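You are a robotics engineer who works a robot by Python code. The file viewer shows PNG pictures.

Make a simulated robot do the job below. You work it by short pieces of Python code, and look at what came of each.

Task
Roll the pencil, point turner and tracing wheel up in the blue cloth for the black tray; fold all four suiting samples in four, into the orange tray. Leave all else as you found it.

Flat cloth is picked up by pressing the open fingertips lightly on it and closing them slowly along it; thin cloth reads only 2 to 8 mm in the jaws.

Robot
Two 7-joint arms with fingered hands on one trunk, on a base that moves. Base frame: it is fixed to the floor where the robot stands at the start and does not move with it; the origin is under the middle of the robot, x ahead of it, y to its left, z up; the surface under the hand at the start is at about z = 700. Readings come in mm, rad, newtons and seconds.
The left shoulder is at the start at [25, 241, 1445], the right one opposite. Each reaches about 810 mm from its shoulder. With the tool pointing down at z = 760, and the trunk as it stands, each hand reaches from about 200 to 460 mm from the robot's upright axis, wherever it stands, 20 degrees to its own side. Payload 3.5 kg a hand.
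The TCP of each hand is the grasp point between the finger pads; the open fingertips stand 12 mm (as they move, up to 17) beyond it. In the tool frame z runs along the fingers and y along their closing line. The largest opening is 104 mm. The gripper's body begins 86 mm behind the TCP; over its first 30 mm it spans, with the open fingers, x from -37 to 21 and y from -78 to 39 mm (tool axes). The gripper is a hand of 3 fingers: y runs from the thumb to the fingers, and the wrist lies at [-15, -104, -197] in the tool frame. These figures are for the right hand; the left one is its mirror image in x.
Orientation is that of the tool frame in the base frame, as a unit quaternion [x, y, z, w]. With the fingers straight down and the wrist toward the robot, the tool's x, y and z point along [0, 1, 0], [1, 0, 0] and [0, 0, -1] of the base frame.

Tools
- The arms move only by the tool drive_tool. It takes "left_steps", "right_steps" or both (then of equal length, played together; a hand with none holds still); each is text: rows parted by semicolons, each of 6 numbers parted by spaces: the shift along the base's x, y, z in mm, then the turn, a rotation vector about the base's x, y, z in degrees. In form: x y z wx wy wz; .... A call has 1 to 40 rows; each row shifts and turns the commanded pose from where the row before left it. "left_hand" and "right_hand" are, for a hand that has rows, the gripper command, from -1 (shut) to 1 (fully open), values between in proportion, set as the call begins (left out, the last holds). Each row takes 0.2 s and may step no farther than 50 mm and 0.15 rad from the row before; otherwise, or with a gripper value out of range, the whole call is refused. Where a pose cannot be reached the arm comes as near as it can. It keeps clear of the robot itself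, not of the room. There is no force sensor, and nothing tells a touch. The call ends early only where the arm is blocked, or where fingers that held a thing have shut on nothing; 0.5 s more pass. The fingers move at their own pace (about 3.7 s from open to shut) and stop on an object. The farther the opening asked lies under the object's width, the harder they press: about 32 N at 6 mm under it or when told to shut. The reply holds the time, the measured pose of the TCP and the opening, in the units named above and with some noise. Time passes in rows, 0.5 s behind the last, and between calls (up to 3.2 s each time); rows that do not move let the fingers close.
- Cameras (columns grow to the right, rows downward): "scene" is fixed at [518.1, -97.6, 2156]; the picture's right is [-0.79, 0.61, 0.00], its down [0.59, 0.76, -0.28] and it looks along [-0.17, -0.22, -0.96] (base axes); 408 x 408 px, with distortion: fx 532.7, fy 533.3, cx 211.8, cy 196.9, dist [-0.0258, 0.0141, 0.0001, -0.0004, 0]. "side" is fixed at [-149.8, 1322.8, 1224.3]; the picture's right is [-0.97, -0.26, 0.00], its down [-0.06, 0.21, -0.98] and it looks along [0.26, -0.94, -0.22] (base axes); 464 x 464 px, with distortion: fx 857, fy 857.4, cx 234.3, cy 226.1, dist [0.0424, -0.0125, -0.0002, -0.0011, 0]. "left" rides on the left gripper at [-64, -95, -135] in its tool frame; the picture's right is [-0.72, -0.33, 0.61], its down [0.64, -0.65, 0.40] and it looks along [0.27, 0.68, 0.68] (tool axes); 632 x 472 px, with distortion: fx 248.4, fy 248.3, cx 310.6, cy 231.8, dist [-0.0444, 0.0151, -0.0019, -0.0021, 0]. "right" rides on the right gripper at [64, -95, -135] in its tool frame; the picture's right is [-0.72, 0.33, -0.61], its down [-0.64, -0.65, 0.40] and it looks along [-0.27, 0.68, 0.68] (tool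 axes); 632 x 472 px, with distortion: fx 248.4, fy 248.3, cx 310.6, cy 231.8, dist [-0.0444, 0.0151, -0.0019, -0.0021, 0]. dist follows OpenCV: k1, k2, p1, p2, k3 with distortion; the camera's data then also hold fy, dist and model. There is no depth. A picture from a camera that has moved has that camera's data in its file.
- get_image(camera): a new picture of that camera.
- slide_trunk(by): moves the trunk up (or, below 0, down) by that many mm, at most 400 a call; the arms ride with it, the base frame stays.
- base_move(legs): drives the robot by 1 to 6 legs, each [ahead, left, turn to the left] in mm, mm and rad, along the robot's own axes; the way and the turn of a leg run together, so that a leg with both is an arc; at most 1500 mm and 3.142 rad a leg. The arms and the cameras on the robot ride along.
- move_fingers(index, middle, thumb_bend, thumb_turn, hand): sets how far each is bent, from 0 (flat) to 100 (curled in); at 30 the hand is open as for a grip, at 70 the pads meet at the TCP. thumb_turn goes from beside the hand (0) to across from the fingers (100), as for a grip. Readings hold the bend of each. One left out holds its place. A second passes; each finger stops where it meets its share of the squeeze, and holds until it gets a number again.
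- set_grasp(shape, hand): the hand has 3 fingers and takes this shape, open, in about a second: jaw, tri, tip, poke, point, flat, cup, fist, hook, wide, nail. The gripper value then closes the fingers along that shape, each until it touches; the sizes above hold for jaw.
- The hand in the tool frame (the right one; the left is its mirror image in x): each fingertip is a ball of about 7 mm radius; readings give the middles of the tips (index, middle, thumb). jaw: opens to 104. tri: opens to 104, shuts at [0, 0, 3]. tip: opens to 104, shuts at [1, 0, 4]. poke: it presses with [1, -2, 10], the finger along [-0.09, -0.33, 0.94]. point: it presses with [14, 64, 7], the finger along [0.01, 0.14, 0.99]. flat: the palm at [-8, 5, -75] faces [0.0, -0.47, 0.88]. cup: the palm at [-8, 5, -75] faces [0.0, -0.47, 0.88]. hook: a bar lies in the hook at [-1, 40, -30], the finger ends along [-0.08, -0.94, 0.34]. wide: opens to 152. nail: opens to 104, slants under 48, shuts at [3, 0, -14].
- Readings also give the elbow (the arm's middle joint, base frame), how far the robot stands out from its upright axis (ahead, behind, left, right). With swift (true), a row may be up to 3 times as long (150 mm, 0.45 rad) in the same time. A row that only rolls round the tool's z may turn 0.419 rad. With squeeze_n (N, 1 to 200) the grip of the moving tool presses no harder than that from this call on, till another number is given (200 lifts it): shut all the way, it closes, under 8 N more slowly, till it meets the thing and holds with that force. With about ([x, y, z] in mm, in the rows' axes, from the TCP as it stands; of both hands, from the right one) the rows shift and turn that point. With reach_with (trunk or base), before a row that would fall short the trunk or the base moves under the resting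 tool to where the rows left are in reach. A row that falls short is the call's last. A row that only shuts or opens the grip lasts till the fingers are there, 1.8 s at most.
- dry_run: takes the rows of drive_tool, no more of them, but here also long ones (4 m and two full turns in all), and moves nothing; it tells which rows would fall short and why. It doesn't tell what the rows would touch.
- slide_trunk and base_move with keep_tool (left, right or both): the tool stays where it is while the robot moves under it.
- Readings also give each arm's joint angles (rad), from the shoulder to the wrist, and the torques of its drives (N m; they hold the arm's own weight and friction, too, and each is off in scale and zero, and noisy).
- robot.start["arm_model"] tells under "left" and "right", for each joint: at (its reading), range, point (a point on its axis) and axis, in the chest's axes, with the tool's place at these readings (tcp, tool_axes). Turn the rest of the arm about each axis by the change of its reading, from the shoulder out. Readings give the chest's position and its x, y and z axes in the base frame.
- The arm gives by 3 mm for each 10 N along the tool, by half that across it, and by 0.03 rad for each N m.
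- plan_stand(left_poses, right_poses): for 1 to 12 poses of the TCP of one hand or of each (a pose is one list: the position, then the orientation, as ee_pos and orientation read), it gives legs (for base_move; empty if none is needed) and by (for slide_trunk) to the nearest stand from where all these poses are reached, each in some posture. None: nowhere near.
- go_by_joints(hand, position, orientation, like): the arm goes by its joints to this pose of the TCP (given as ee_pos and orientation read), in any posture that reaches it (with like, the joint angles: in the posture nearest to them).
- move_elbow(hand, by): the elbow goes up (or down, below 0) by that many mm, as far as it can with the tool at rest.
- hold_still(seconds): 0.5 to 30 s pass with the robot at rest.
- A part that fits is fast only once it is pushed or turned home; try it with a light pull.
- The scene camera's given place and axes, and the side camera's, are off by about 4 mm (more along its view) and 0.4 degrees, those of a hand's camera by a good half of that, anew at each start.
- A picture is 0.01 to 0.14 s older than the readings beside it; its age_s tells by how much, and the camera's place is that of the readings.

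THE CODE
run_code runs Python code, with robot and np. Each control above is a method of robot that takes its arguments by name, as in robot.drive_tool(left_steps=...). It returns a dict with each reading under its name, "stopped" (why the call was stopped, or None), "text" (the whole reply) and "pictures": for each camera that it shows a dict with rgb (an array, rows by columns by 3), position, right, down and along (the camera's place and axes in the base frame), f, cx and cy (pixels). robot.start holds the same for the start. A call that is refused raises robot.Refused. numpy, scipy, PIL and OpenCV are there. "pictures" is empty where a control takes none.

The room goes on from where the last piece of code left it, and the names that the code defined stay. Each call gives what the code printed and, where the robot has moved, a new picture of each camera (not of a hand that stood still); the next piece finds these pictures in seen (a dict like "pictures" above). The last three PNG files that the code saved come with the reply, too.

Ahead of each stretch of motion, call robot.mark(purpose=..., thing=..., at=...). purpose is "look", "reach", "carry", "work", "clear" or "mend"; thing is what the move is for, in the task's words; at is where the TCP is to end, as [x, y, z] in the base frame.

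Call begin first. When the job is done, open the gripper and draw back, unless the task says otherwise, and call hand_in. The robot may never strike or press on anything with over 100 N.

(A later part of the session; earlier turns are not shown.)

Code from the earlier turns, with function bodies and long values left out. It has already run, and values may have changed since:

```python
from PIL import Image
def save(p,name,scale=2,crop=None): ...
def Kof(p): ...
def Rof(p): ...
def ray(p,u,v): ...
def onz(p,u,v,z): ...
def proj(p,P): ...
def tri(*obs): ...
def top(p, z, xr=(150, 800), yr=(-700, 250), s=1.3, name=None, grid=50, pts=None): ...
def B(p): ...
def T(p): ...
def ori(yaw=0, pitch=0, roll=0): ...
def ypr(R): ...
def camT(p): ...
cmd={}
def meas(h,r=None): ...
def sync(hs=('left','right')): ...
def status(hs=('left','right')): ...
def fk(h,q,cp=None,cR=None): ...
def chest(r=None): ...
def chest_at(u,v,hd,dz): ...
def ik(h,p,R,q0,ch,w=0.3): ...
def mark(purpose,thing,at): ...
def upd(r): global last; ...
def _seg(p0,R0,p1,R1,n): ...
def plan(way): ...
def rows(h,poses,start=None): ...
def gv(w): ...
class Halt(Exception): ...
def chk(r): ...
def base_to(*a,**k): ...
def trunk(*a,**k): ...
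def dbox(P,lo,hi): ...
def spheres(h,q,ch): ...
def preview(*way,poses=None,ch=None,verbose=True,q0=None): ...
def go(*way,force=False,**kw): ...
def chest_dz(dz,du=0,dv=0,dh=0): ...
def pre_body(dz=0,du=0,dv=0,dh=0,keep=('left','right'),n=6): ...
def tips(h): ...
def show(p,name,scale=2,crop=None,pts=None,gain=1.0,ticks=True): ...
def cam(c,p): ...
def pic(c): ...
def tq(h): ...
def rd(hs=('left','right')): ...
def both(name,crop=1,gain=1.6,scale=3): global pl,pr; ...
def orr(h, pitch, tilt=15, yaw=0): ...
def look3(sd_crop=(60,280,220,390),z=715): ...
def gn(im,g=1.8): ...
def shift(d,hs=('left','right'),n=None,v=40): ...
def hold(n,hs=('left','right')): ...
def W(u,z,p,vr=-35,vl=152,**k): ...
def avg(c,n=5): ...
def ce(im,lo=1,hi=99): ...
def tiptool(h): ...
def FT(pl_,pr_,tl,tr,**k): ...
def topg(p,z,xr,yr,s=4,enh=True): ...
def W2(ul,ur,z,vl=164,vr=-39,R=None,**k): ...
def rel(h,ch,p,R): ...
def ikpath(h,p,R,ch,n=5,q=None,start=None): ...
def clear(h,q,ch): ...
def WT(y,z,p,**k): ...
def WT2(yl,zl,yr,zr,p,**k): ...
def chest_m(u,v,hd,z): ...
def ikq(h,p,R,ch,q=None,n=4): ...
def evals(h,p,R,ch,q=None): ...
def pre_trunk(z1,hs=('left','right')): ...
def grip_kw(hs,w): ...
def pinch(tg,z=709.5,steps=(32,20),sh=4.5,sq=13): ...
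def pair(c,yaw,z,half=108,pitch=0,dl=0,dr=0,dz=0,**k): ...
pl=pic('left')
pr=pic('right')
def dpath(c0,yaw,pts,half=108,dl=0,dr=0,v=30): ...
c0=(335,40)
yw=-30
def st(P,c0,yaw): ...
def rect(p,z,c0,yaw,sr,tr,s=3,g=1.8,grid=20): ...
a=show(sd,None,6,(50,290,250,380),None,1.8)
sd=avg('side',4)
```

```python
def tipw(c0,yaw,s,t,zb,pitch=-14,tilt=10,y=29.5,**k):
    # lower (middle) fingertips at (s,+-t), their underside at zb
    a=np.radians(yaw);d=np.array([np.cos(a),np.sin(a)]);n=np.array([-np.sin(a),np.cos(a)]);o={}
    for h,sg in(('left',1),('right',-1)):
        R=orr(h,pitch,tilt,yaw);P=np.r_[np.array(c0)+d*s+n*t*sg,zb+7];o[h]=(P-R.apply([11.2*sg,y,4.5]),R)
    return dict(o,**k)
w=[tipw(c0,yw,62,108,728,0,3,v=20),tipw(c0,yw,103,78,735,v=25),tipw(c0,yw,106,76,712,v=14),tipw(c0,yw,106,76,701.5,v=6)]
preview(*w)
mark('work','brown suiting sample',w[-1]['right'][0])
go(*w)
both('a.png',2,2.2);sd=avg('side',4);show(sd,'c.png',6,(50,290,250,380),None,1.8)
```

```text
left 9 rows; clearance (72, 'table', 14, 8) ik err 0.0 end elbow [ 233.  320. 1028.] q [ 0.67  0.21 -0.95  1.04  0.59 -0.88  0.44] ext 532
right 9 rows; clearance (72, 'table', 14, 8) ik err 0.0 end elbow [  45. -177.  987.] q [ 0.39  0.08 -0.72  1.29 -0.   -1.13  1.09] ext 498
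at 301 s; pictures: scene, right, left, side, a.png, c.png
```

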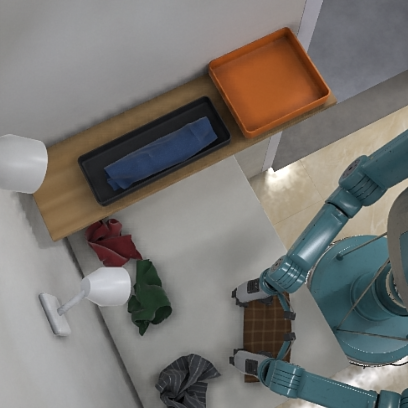

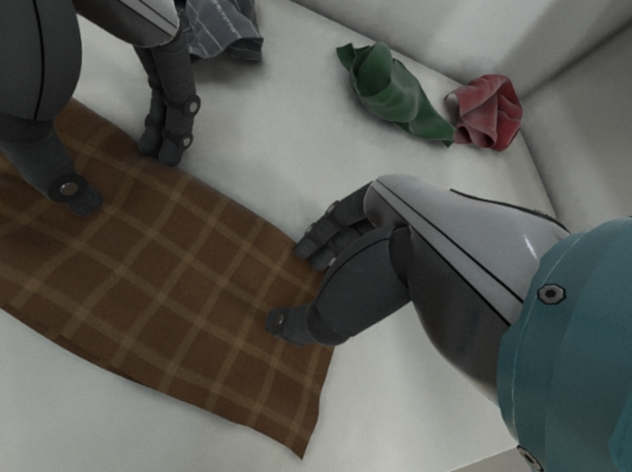

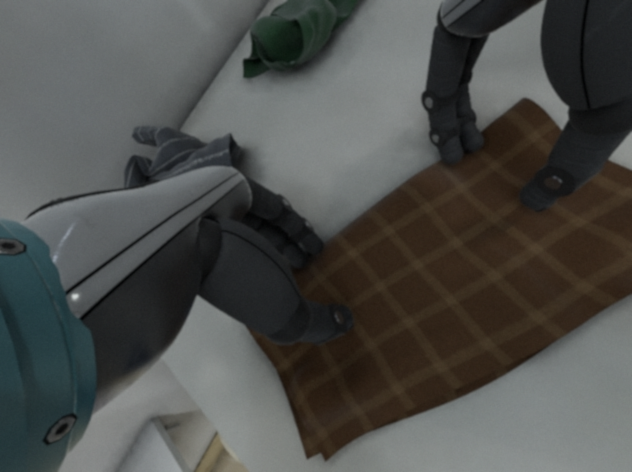

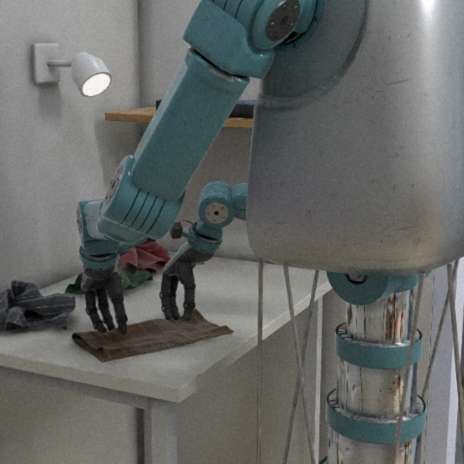

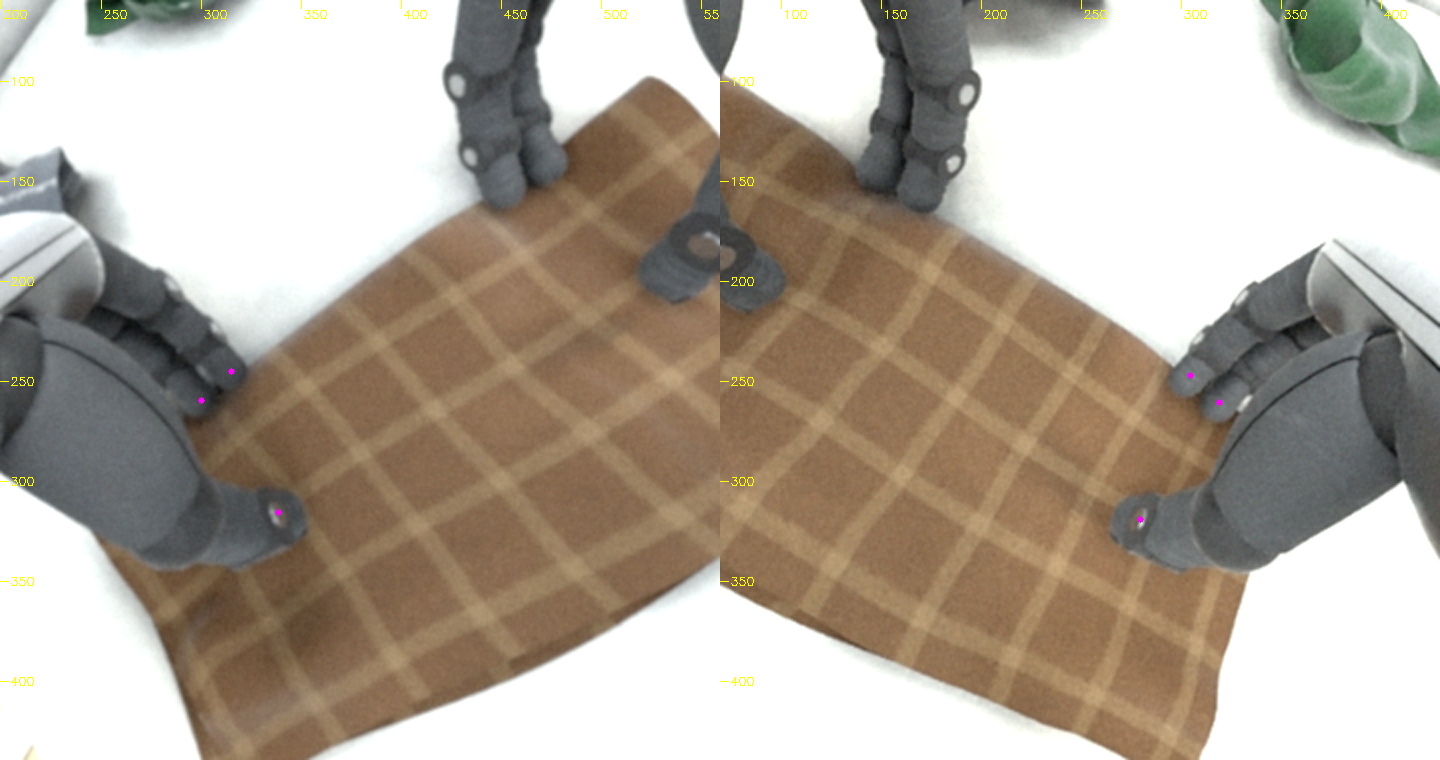

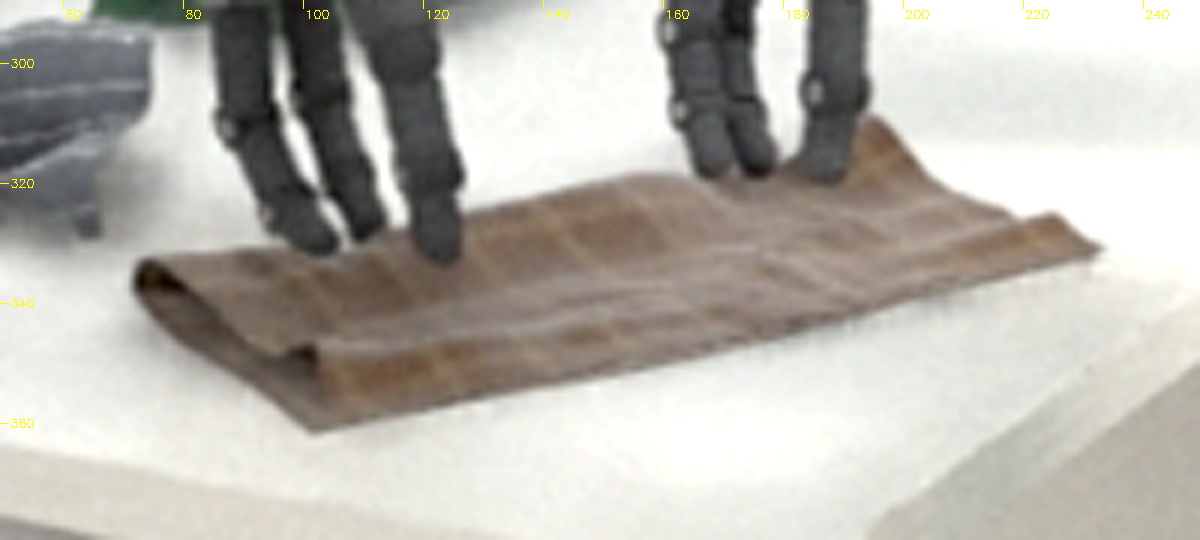

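```python
def P2(s,t,c0,yaw): a=np.radians(yaw);return np.array(c0)+s*np.array([np.cos(a),np.sin(a)])+t*np.array([-np.sin(a),np.cos(a)])
pc=P2(60,3,c0,yw)
w=[shift([0,0,28],v=14),dict(left=([470,200,800],orr('left',0,8,-25)),right=([385,-35,775],ori(15,-4)),v=40),dict(left=([460,270,820],orr('left',5,8,-25)),right=([*pc,752],ori(60,0)),v=40)]
preview(*w)
mark('reach','brown suiting sample',[*pc,711])
go(*w,L=50,R=52)
status()
pl=avg('left',3);pr=avg('right',3);sc=avg('scene',3)
Image.fromarray(np.vstack([rect(p,705,c0,yw,(-50,140),(-170,170),2.6) for p in (pl,pr,sc)])).save('b.png')
```

```text
left 16 rows; clearance (86, 'table', 14, 0) ik err 0.0 end elbow [ 117.  481. 1019.] q [ 0.08  0.62 -0.21  1.75  0.68 -0.86  0.08] ext 416
right 16 rows; clearance (71, 'shelf', 5, 13) ik err 0.0 end elbow [ 109. -206. 1026.] q [ 0.67  0.14 -0.99  1.1   0.99 -0.85 -0.72] ext 524
left pos [459.3 270.4 821.6] ypr [-25.    5.   -8.1] err [-0.7  0.4  1.6] w 49.1 elbow [ 143.  518. 1057.] q [ 0.17  0.82 -0.46  1.76  0.69 -0.71  0.33]
right pos [388.4  12.1 753.1] ypr [60.1  0.2  0.1] err [-0.1 -0.5  1.1] w 51.0 elbow [ 120. -221. 1039.] q [ 0.75  0.19 -1.16  1.11  1.09 -0.76 -0.65]
t 305.0 base [-53.  99.] -13.5 chest [ -26.   94. 1270.] stopped None
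at 305 s; pictures: scene, right, left, side, b.png
```

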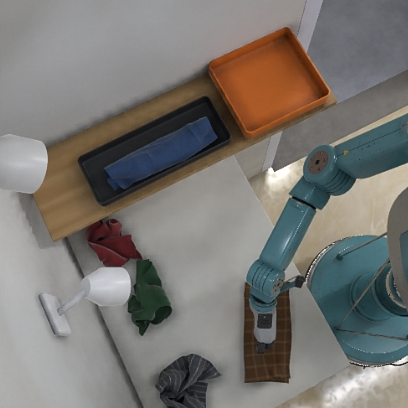

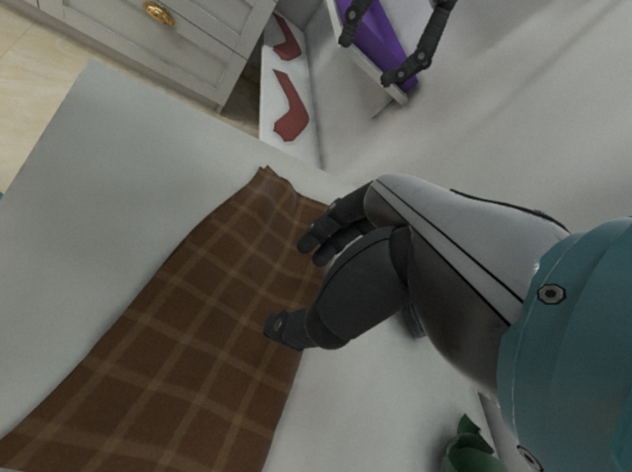

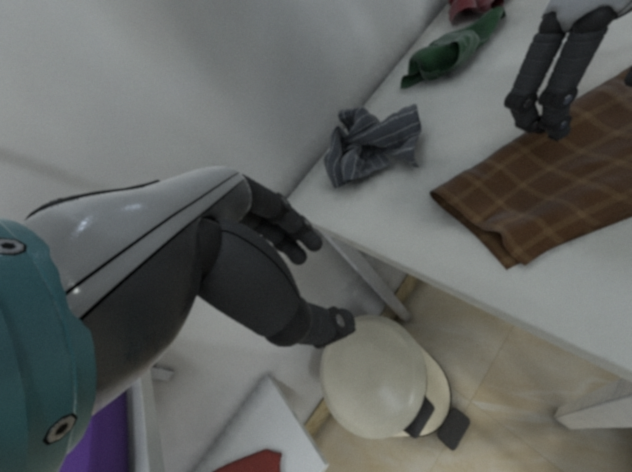

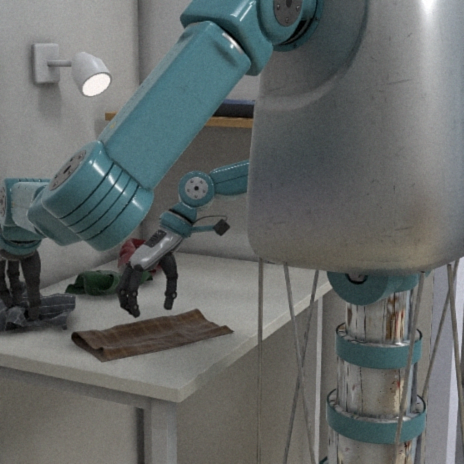

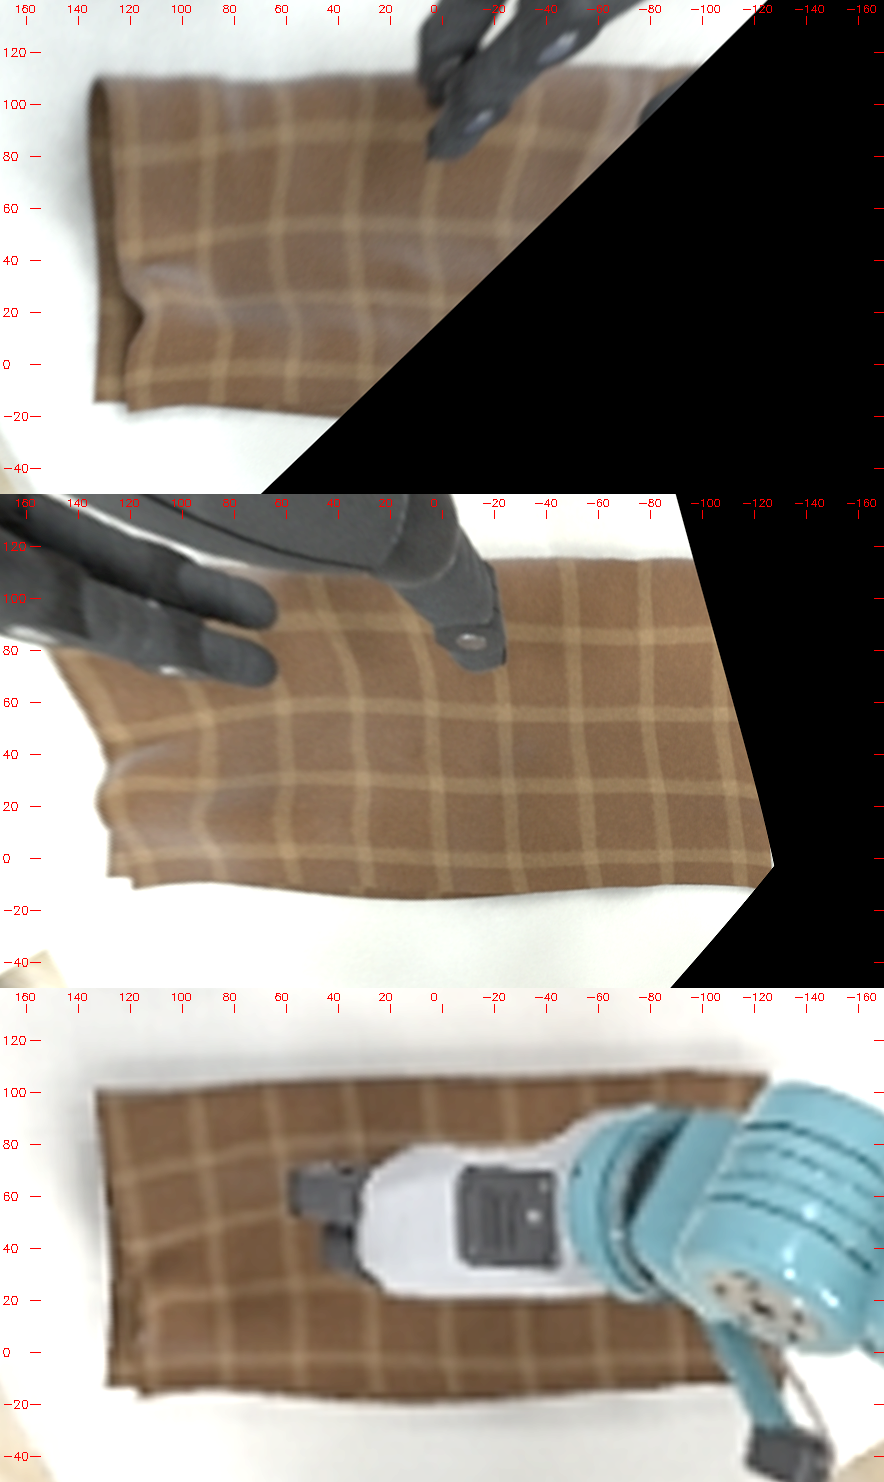

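```python
pc=P2(52,1,c0,yw);Rp=ori(60,0)
def R1(p,z,R,**k): return dict(right=([p[0],p[1],z],R),**k)
go(R1(pc,720,Rp,v=16),R1(pc,709.5,Rp,n=2))
go(R1(pc,709.5,Rp,n=2),R=38,squeeze_n=7)
go(R1(pc,709.5,Rp,n=2),R=24,squeeze_n=7)
status(['right']);pl=avg('left',3);pr=avg('right',3);sd=avg('side',4);show(sd,'c.png',6,(50,290,250,380),None,1.8)
Image.fromarray(np.hstack([show(pl,None,3,(400,20,632,290),None,2.2),show(pr,None,3,(60,150,340,420),None,2.2)])).save('a.png')
```

```text
right pos [380.6  14.9 711.2] ypr [59.9  0.2  0.1] err [0.  0.1 1.7] w 23.0 elbow [ 117. -198. 1030.] q [ 0.71  0.12 -1.15  0.92  1.16 -0.67 -0.81]
t 308.7 base [-53.  99.] -13.5 chest [ -26.   94. 1270.] stopped None
at 309 s; pictures: scene, right, side, c.png, a.png
```

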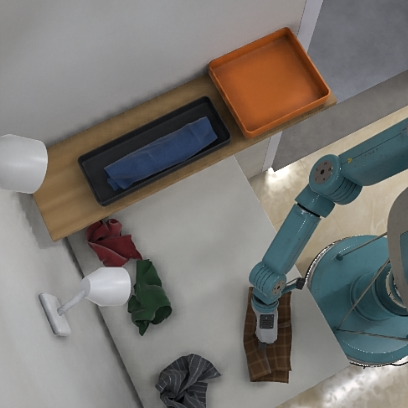

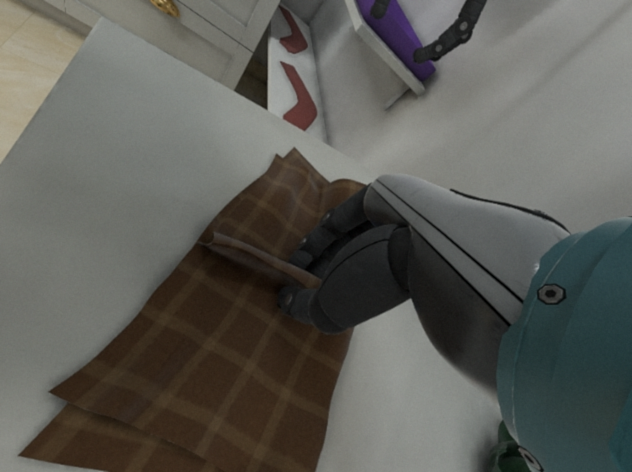

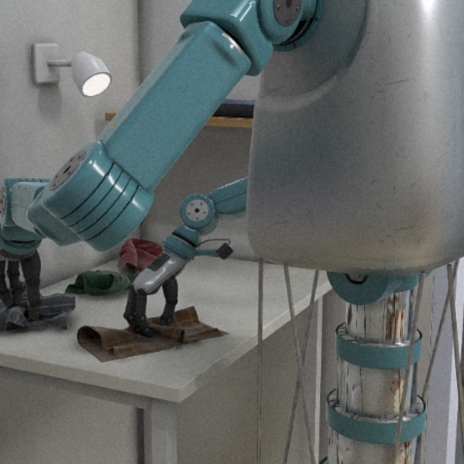

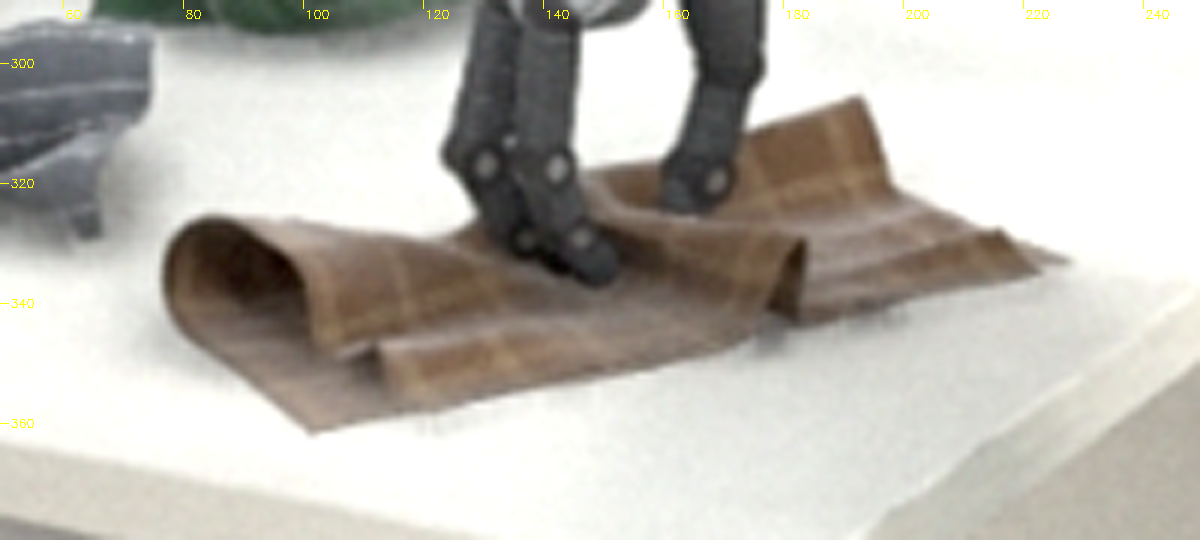

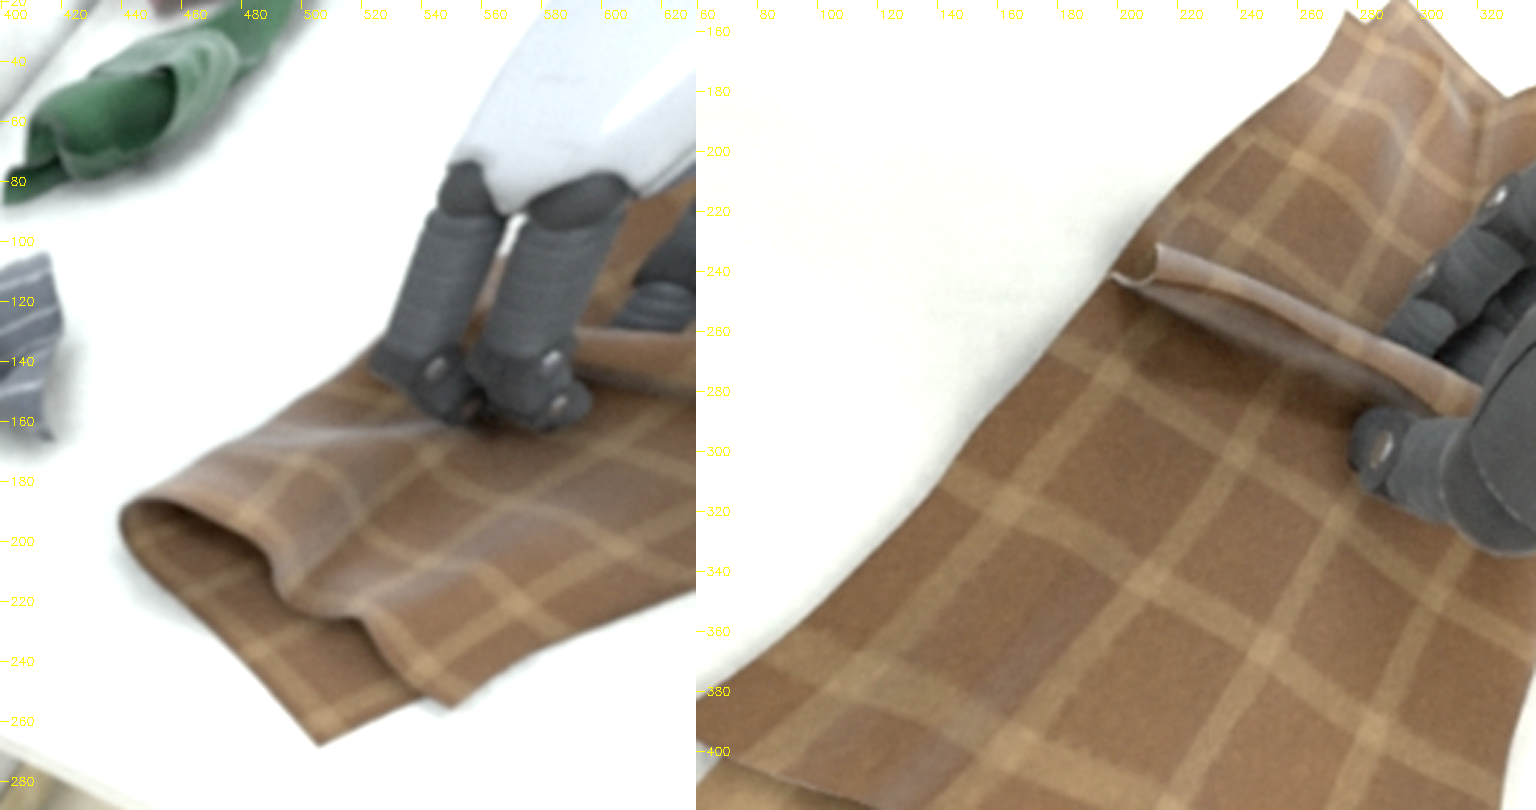

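```python
mark('mend','brown suiting sample',[*P2(52,6,c0,yw),711])
go(R1(P2(52,7,c0,yw),710.5,Rp,n=6),R=58,squeeze_n=30)
go(R1(P2(52,7,c0,yw),730,Rp,v=12),R1(P2(50,-60,c0,yw),752,ori(56,0),v=30),R=48)
status(['right']);pl=avg('left',3);pr=avg('right',3);sd=avg('side',4);show(sd,'c.png',6,(50,290,250,380),None,1.8)
Image.fromarray(np.vstack([rect(p,703,c0,yw,(-50,140),(-170,170),2.6) for p in (pl,pr,avg('scene',3))])).save('b.png')
```

```text
right pos [346.8 -37.2 752.8] ypr [56.4  0.1  0. ] err [-1.5 -0.2  0.8] w 46.7 elbow [  77. -277. 1034.] q [ 0.66  0.41 -1.15  1.38  1.01 -0.75 -0.5 ]
t 312.4 base [-53.  99.] -13.5 chest [ -26.   94. 1270.] stopped None
at 312 s; pictures: scene, right, side, c.png, b.png
```

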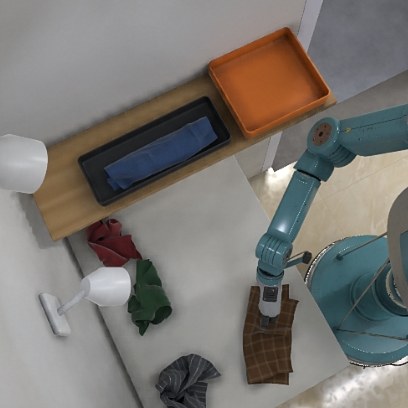

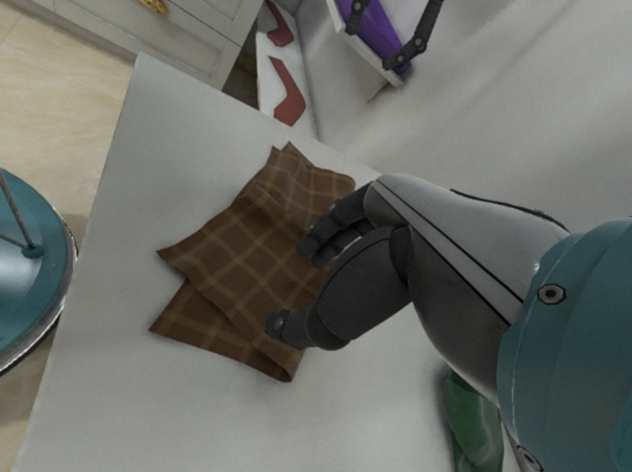

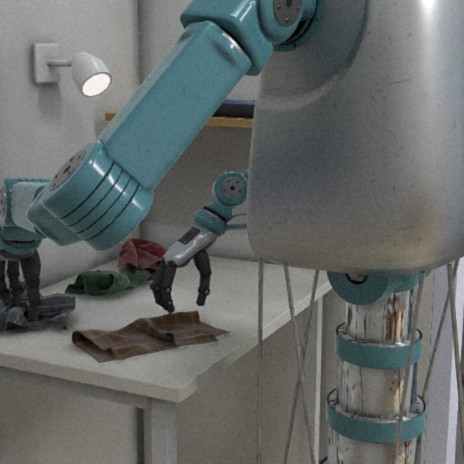

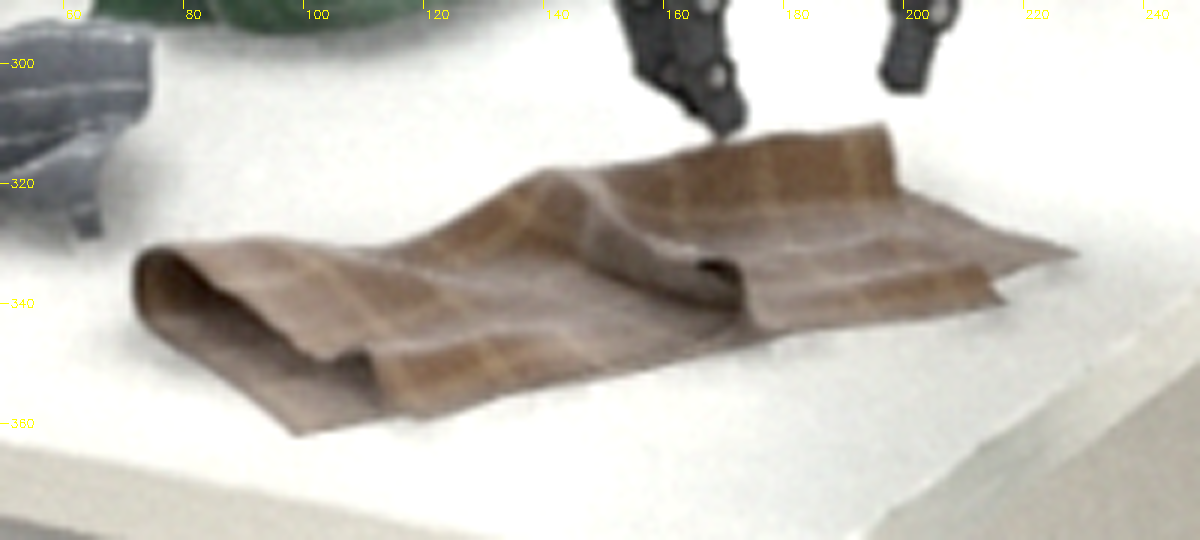

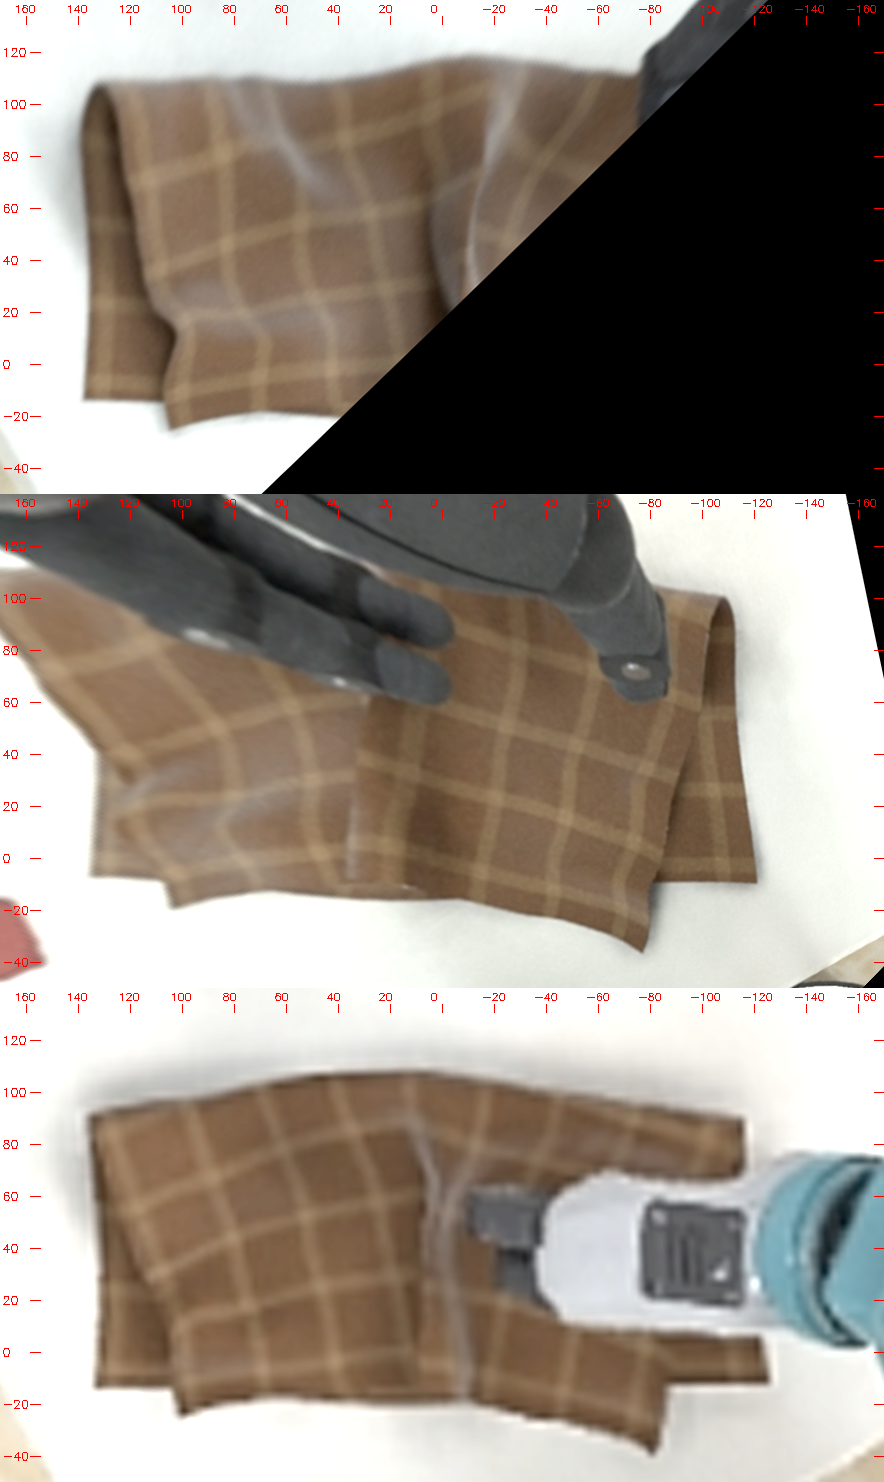

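```python
def thw(c0,yaw,L_,R_,zb,pitch=10,tilt=0,y=29.5,**k):
    # thumb tips at (s,t), underside at zb
    o={}
    for h,a in(('left',L_),('right',R_)):
        if a is None: continue
        R=orr(h,pitch,tilt,yaw);P=np.r_[P2(a[0],a[1],c0,yaw),zb+7];o[h]=(P-R.apply([0,-y,3.2]),R)
    return dict(o,**k)
w=[dict(right=([350,-25,770],ori(25,4)),left=([440,215,795],None),v=35),thw(c0,yw,(10,90),(4,-66),745,tilt=8,v=35),thw(c0,yw,(10,88),(4,-66),712,tilt=8,v=18),thw(c0,yw,(10,88),(4,-66),702.5,tilt=8,v=6),thw(c0,yw,(15,113),(22,-96),702.5,tilt=8,v=7)]
preview(*w)
go(*w,L=44,R=44)
status();pl=avg('left',3);pr=avg('right',3);sd=avg('side',4);show(sd,'c.png',6,(50,290,250,380),None,1.8)
Image.fromarray(np.vstack([rect(p,703,c0,yw,(-50,140),(-170,170),2.6) for p in (pl,pr,avg('scene',3))])).save('b.png')
```

```text
left 22 rows; clearance (74, 'table', 14, 16) ik err 0.0 end elbow [ 159.  411. 1000.] q [ 0.32  0.45 -0.83  1.38  0.15 -0.46  0.65] ext 484
right 22 rows; clearance (5, 'shelf', 5, 0) ik err 0.0 end elbow [-72. -90. 971.] q [-0.08 -0.13 -0.4   1.47 -0.81 -0.73  1.07] ext 468
Traceback (most recent call last):
  File "code123", line 10, in <module>
    go(*w,L=44,R=44)
    ~~^^^^^^^^^^^^^^
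  File "code7", line 42, in go
    if w[0]<8 or e>6: raise Halt(f'precheck {h} {w} {e}')
                      ^^^^^^^^^^^^^^^^^^^^^^^^^^^^^^^^^^^
Halt: precheck right (5, 'shelf', 5, 0) 3.444480764212085e-05
at 312 s; pictures: none, as the robot has not moved
```

```python
go(*w,L=44,R=44,force=True)
status();pl=avg('left',3);pr=avg('right',3);sd=avg('side',4);show(sd,'c.png',6,(50,290,250,380),None,1.8)
Image.fromarray(np.vstack([rect(p,703,c0,yw,(-50,140),(-170,170),2.6) for p in (pl,pr,avg('scene',3))])).save('b.png')
```

```text
left pos [428.5 117.1 719.4] ypr [-29.8  10.2  -7.9] err [-0.9  0.6  1.7] w 43.5 elbow [133. 394. 986.] q [ 0.22  0.36 -0.63  1.4   0.24 -0.49  0.37]
right pos [329.7 -68.2 718.7] ypr [-29.9   9.9   8. ] err [-0.8  0.6  1. ] w 43.7 elbow [ -49. -160.  966.] q [ 0.07  0.1  -0.73  1.48 -0.69 -0.94  1.36]
t 317.9 base [-53.  99.] -13.5 chest [ -26.   94. 1270.] stopped None
at 318 s; pictures: scene, right, left, side, c.png, b.png
```

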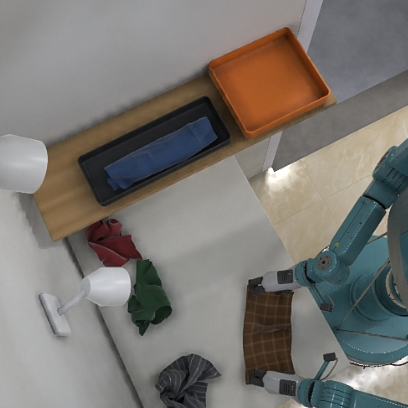

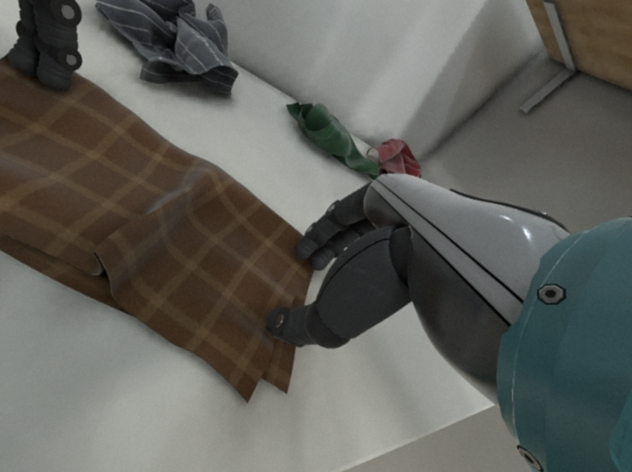

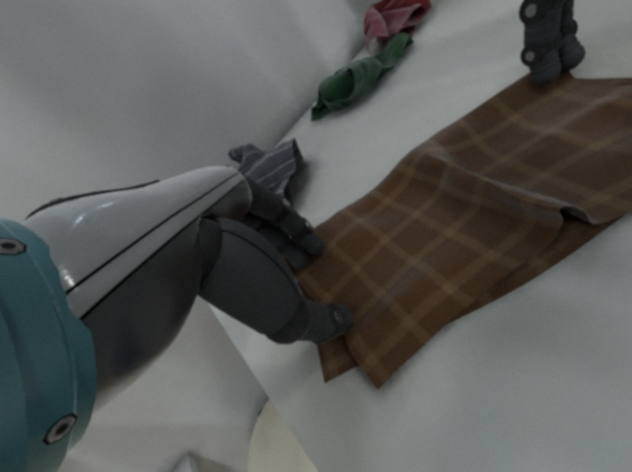

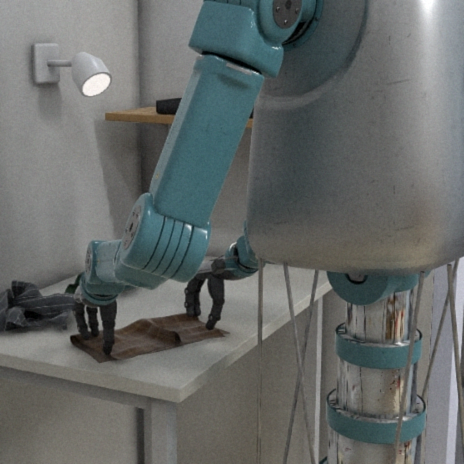

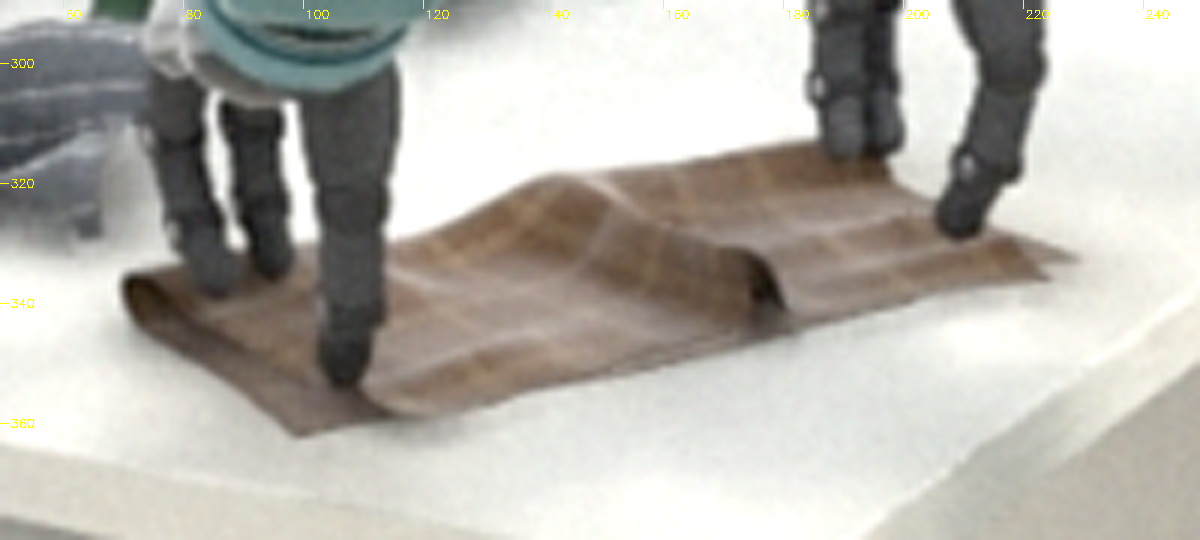

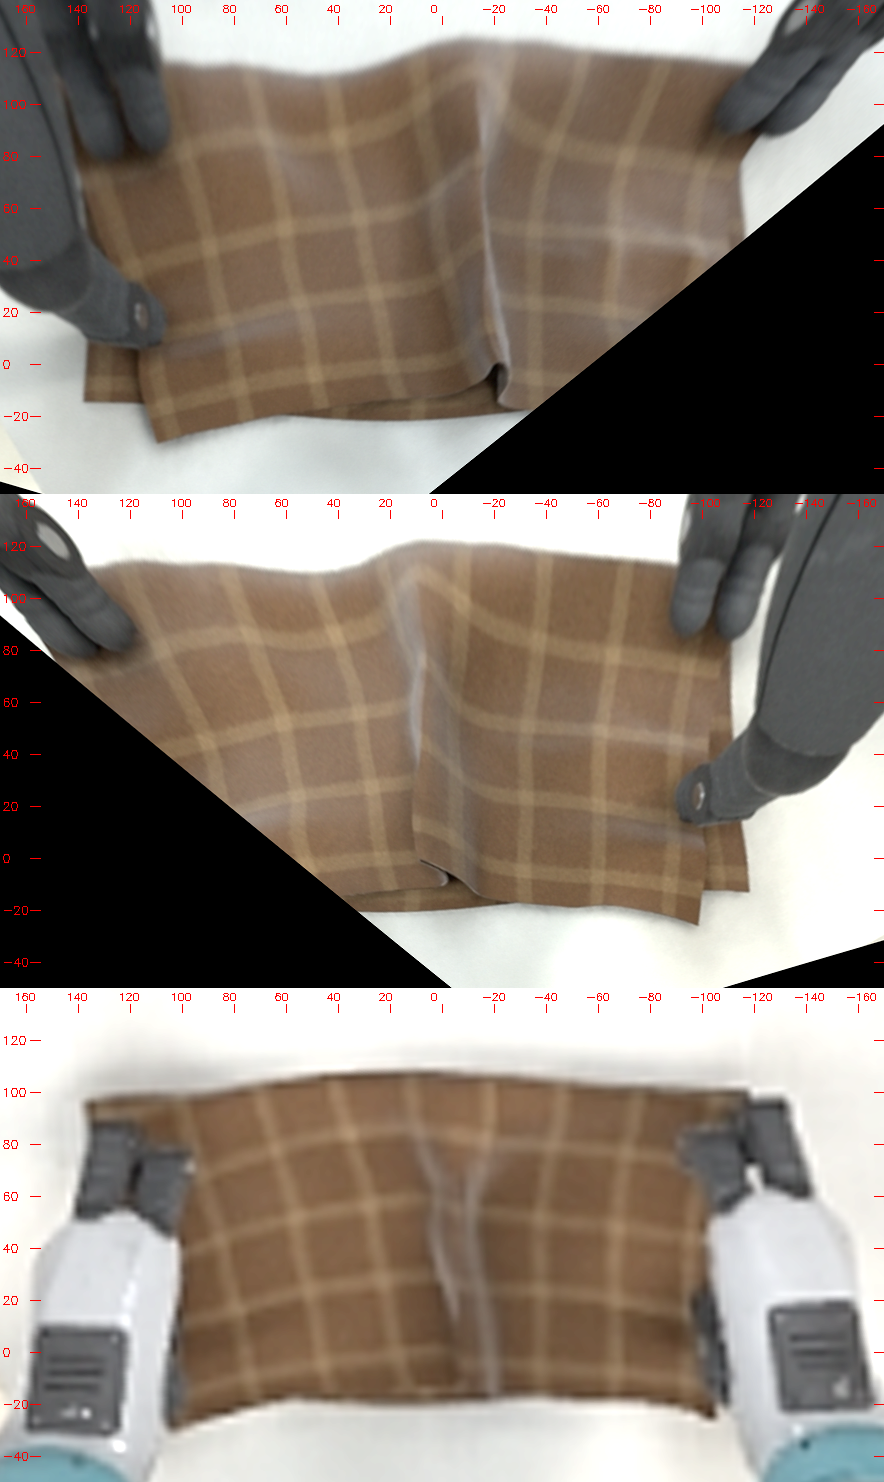

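```python
w=[thw(c0,yw,(13,104),(18,-90),716,tilt=8,v=14),thw(c0,yw,(4,86),(6,-78),714,tilt=8,v=20),thw(c0,yw,(4,86),(6,-78),699.8,tilt=8,v=7),thw(c0,yw,(16,110),(13,-89),699.8,tilt=8,v=6)]
go(*w)
status();pl=avg('left',3);pr=avg('right',3);sd=avg('side',4);show(sd,'c.png',6,(50,290,250,380),None,1.8)
Image.fromarray(np.vstack([rect(p,703,c0,yw,(-50,140),(-170,170),2.6) for p in (pl,pr)])).save('b.png')
```

```text
left pos [427.8 113.2 717.9] ypr [-29.7  10.1  -7.9] err [-1.  -0.2  2.9] w 44.6 elbow [133. 391. 985.] q [ 0.23  0.34 -0.63  1.38  0.23 -0.49  0.37]
right pos [325.8 -56.1 718.3] ypr [-30.1   9.7   8.2] err [-0.4  2.1  3.3] w 42.1 elbow [ -50. -152.  966.] q [ 0.05  0.08 -0.73  1.47 -0.72 -0.94  1.37]
t 320.8 base [-53.  99.] -13.5 chest [ -27.   94. 1270.] stopped None
at 321 s; pictures: scene, right, left, side, c.png, b.png
```

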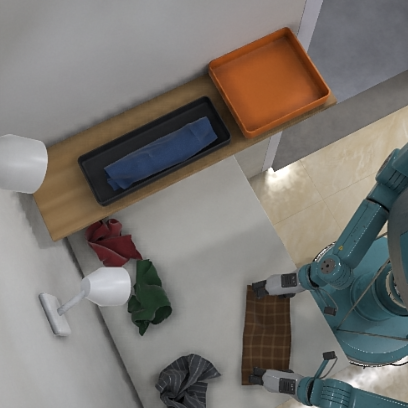

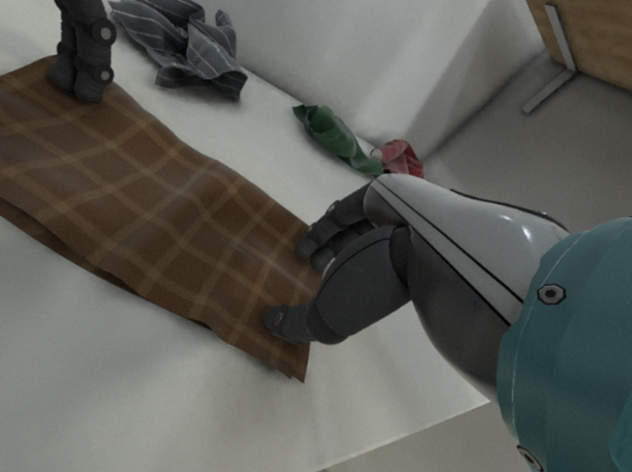

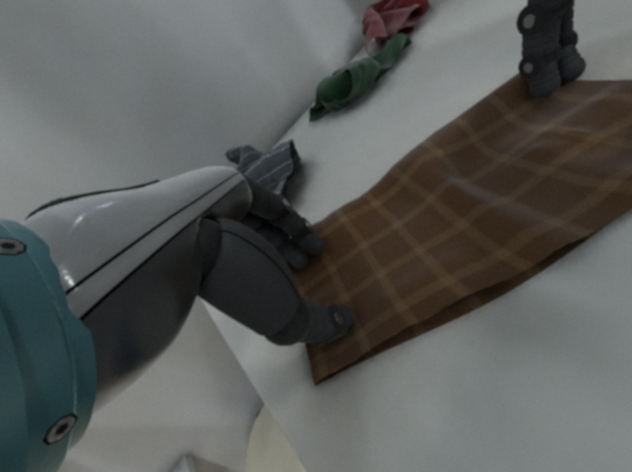

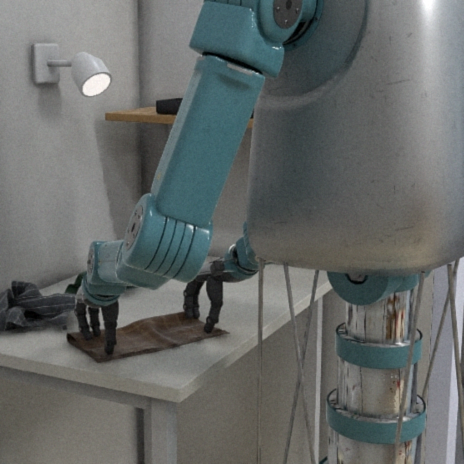

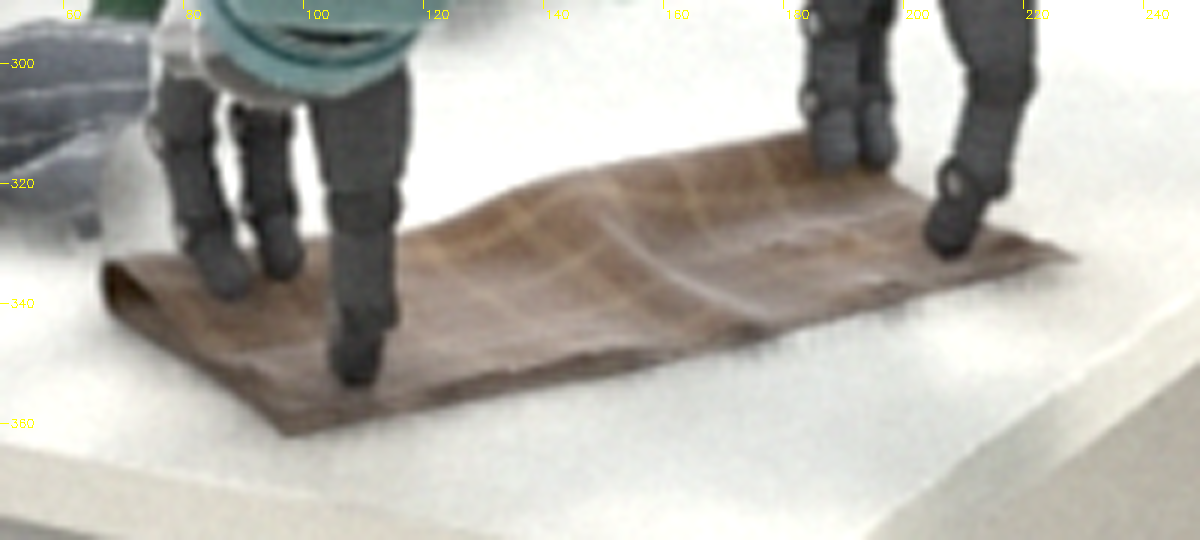

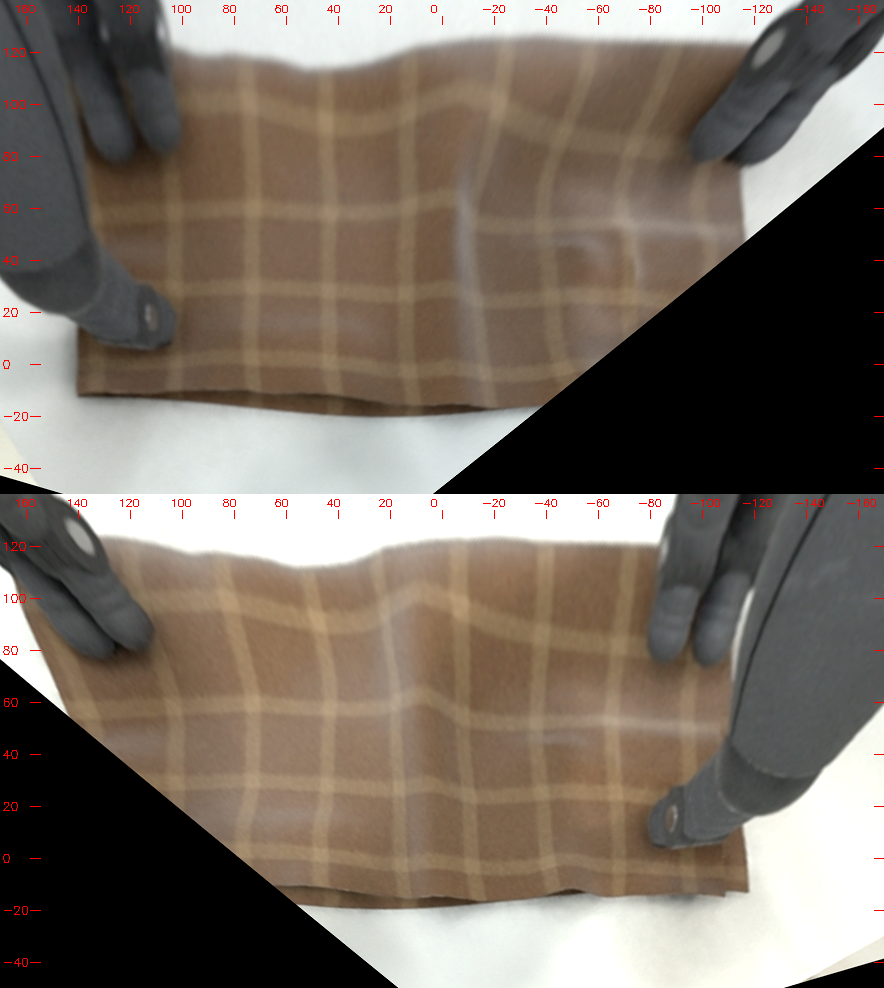

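```python
Rq=ori(yw,0)
def Q(s,z,**k): return dict(left=([*P2(s,116,c0,yw),z],Rq),right=([*P2(s-2,-94,c0,yw),z],Rq),**k)
mark('reach','brown suiting sample',Q(104,711)['right'][0])
go(shift([0,0,22],v=12),Q(104,742,v=25),L=34,R=34)
status();pl=avg('left',3);pr=avg('right',3)
Image.fromarray(np.vstack([rect(p,710,c0,yw,(-50,140),(-170,170),2.6) for p in (pl,pr)])).save('b.png')
print([[st(x,c0,yw).tolist() for x in tips(h)] for h in('left','right')])
```

```text
left pos [481.4  88.8 743.9] ypr [-30.1  -0.4   0. ] err [-1.7  0.3  1.9] w 34.0 elbow [ 196.  335. 1003.] q [ 0.49  0.21 -0.68  1.22  0.22 -0.83  0.33]
right pos [376.1 -92.  743.6] ypr [-29.7  -0.    0.3] err [-0.2  0.4  1.6] w 31.6 elbow [  20. -158.  977.] q [ 0.29  0.04 -0.65  1.4  -0.39 -1.17  1.04]
t 322.3 base [-53.  99.] -13.5 chest [ -26.   94. 1270.] stopped None
[[[126.3, 108.9], [126.8, 126.4], [77.6, 115.2]], [[124.9, -88.0], [125.2, -105.2], [77.2, -93.5]]]
at 322 s; pictures: scene, right, left, side, b.png
```

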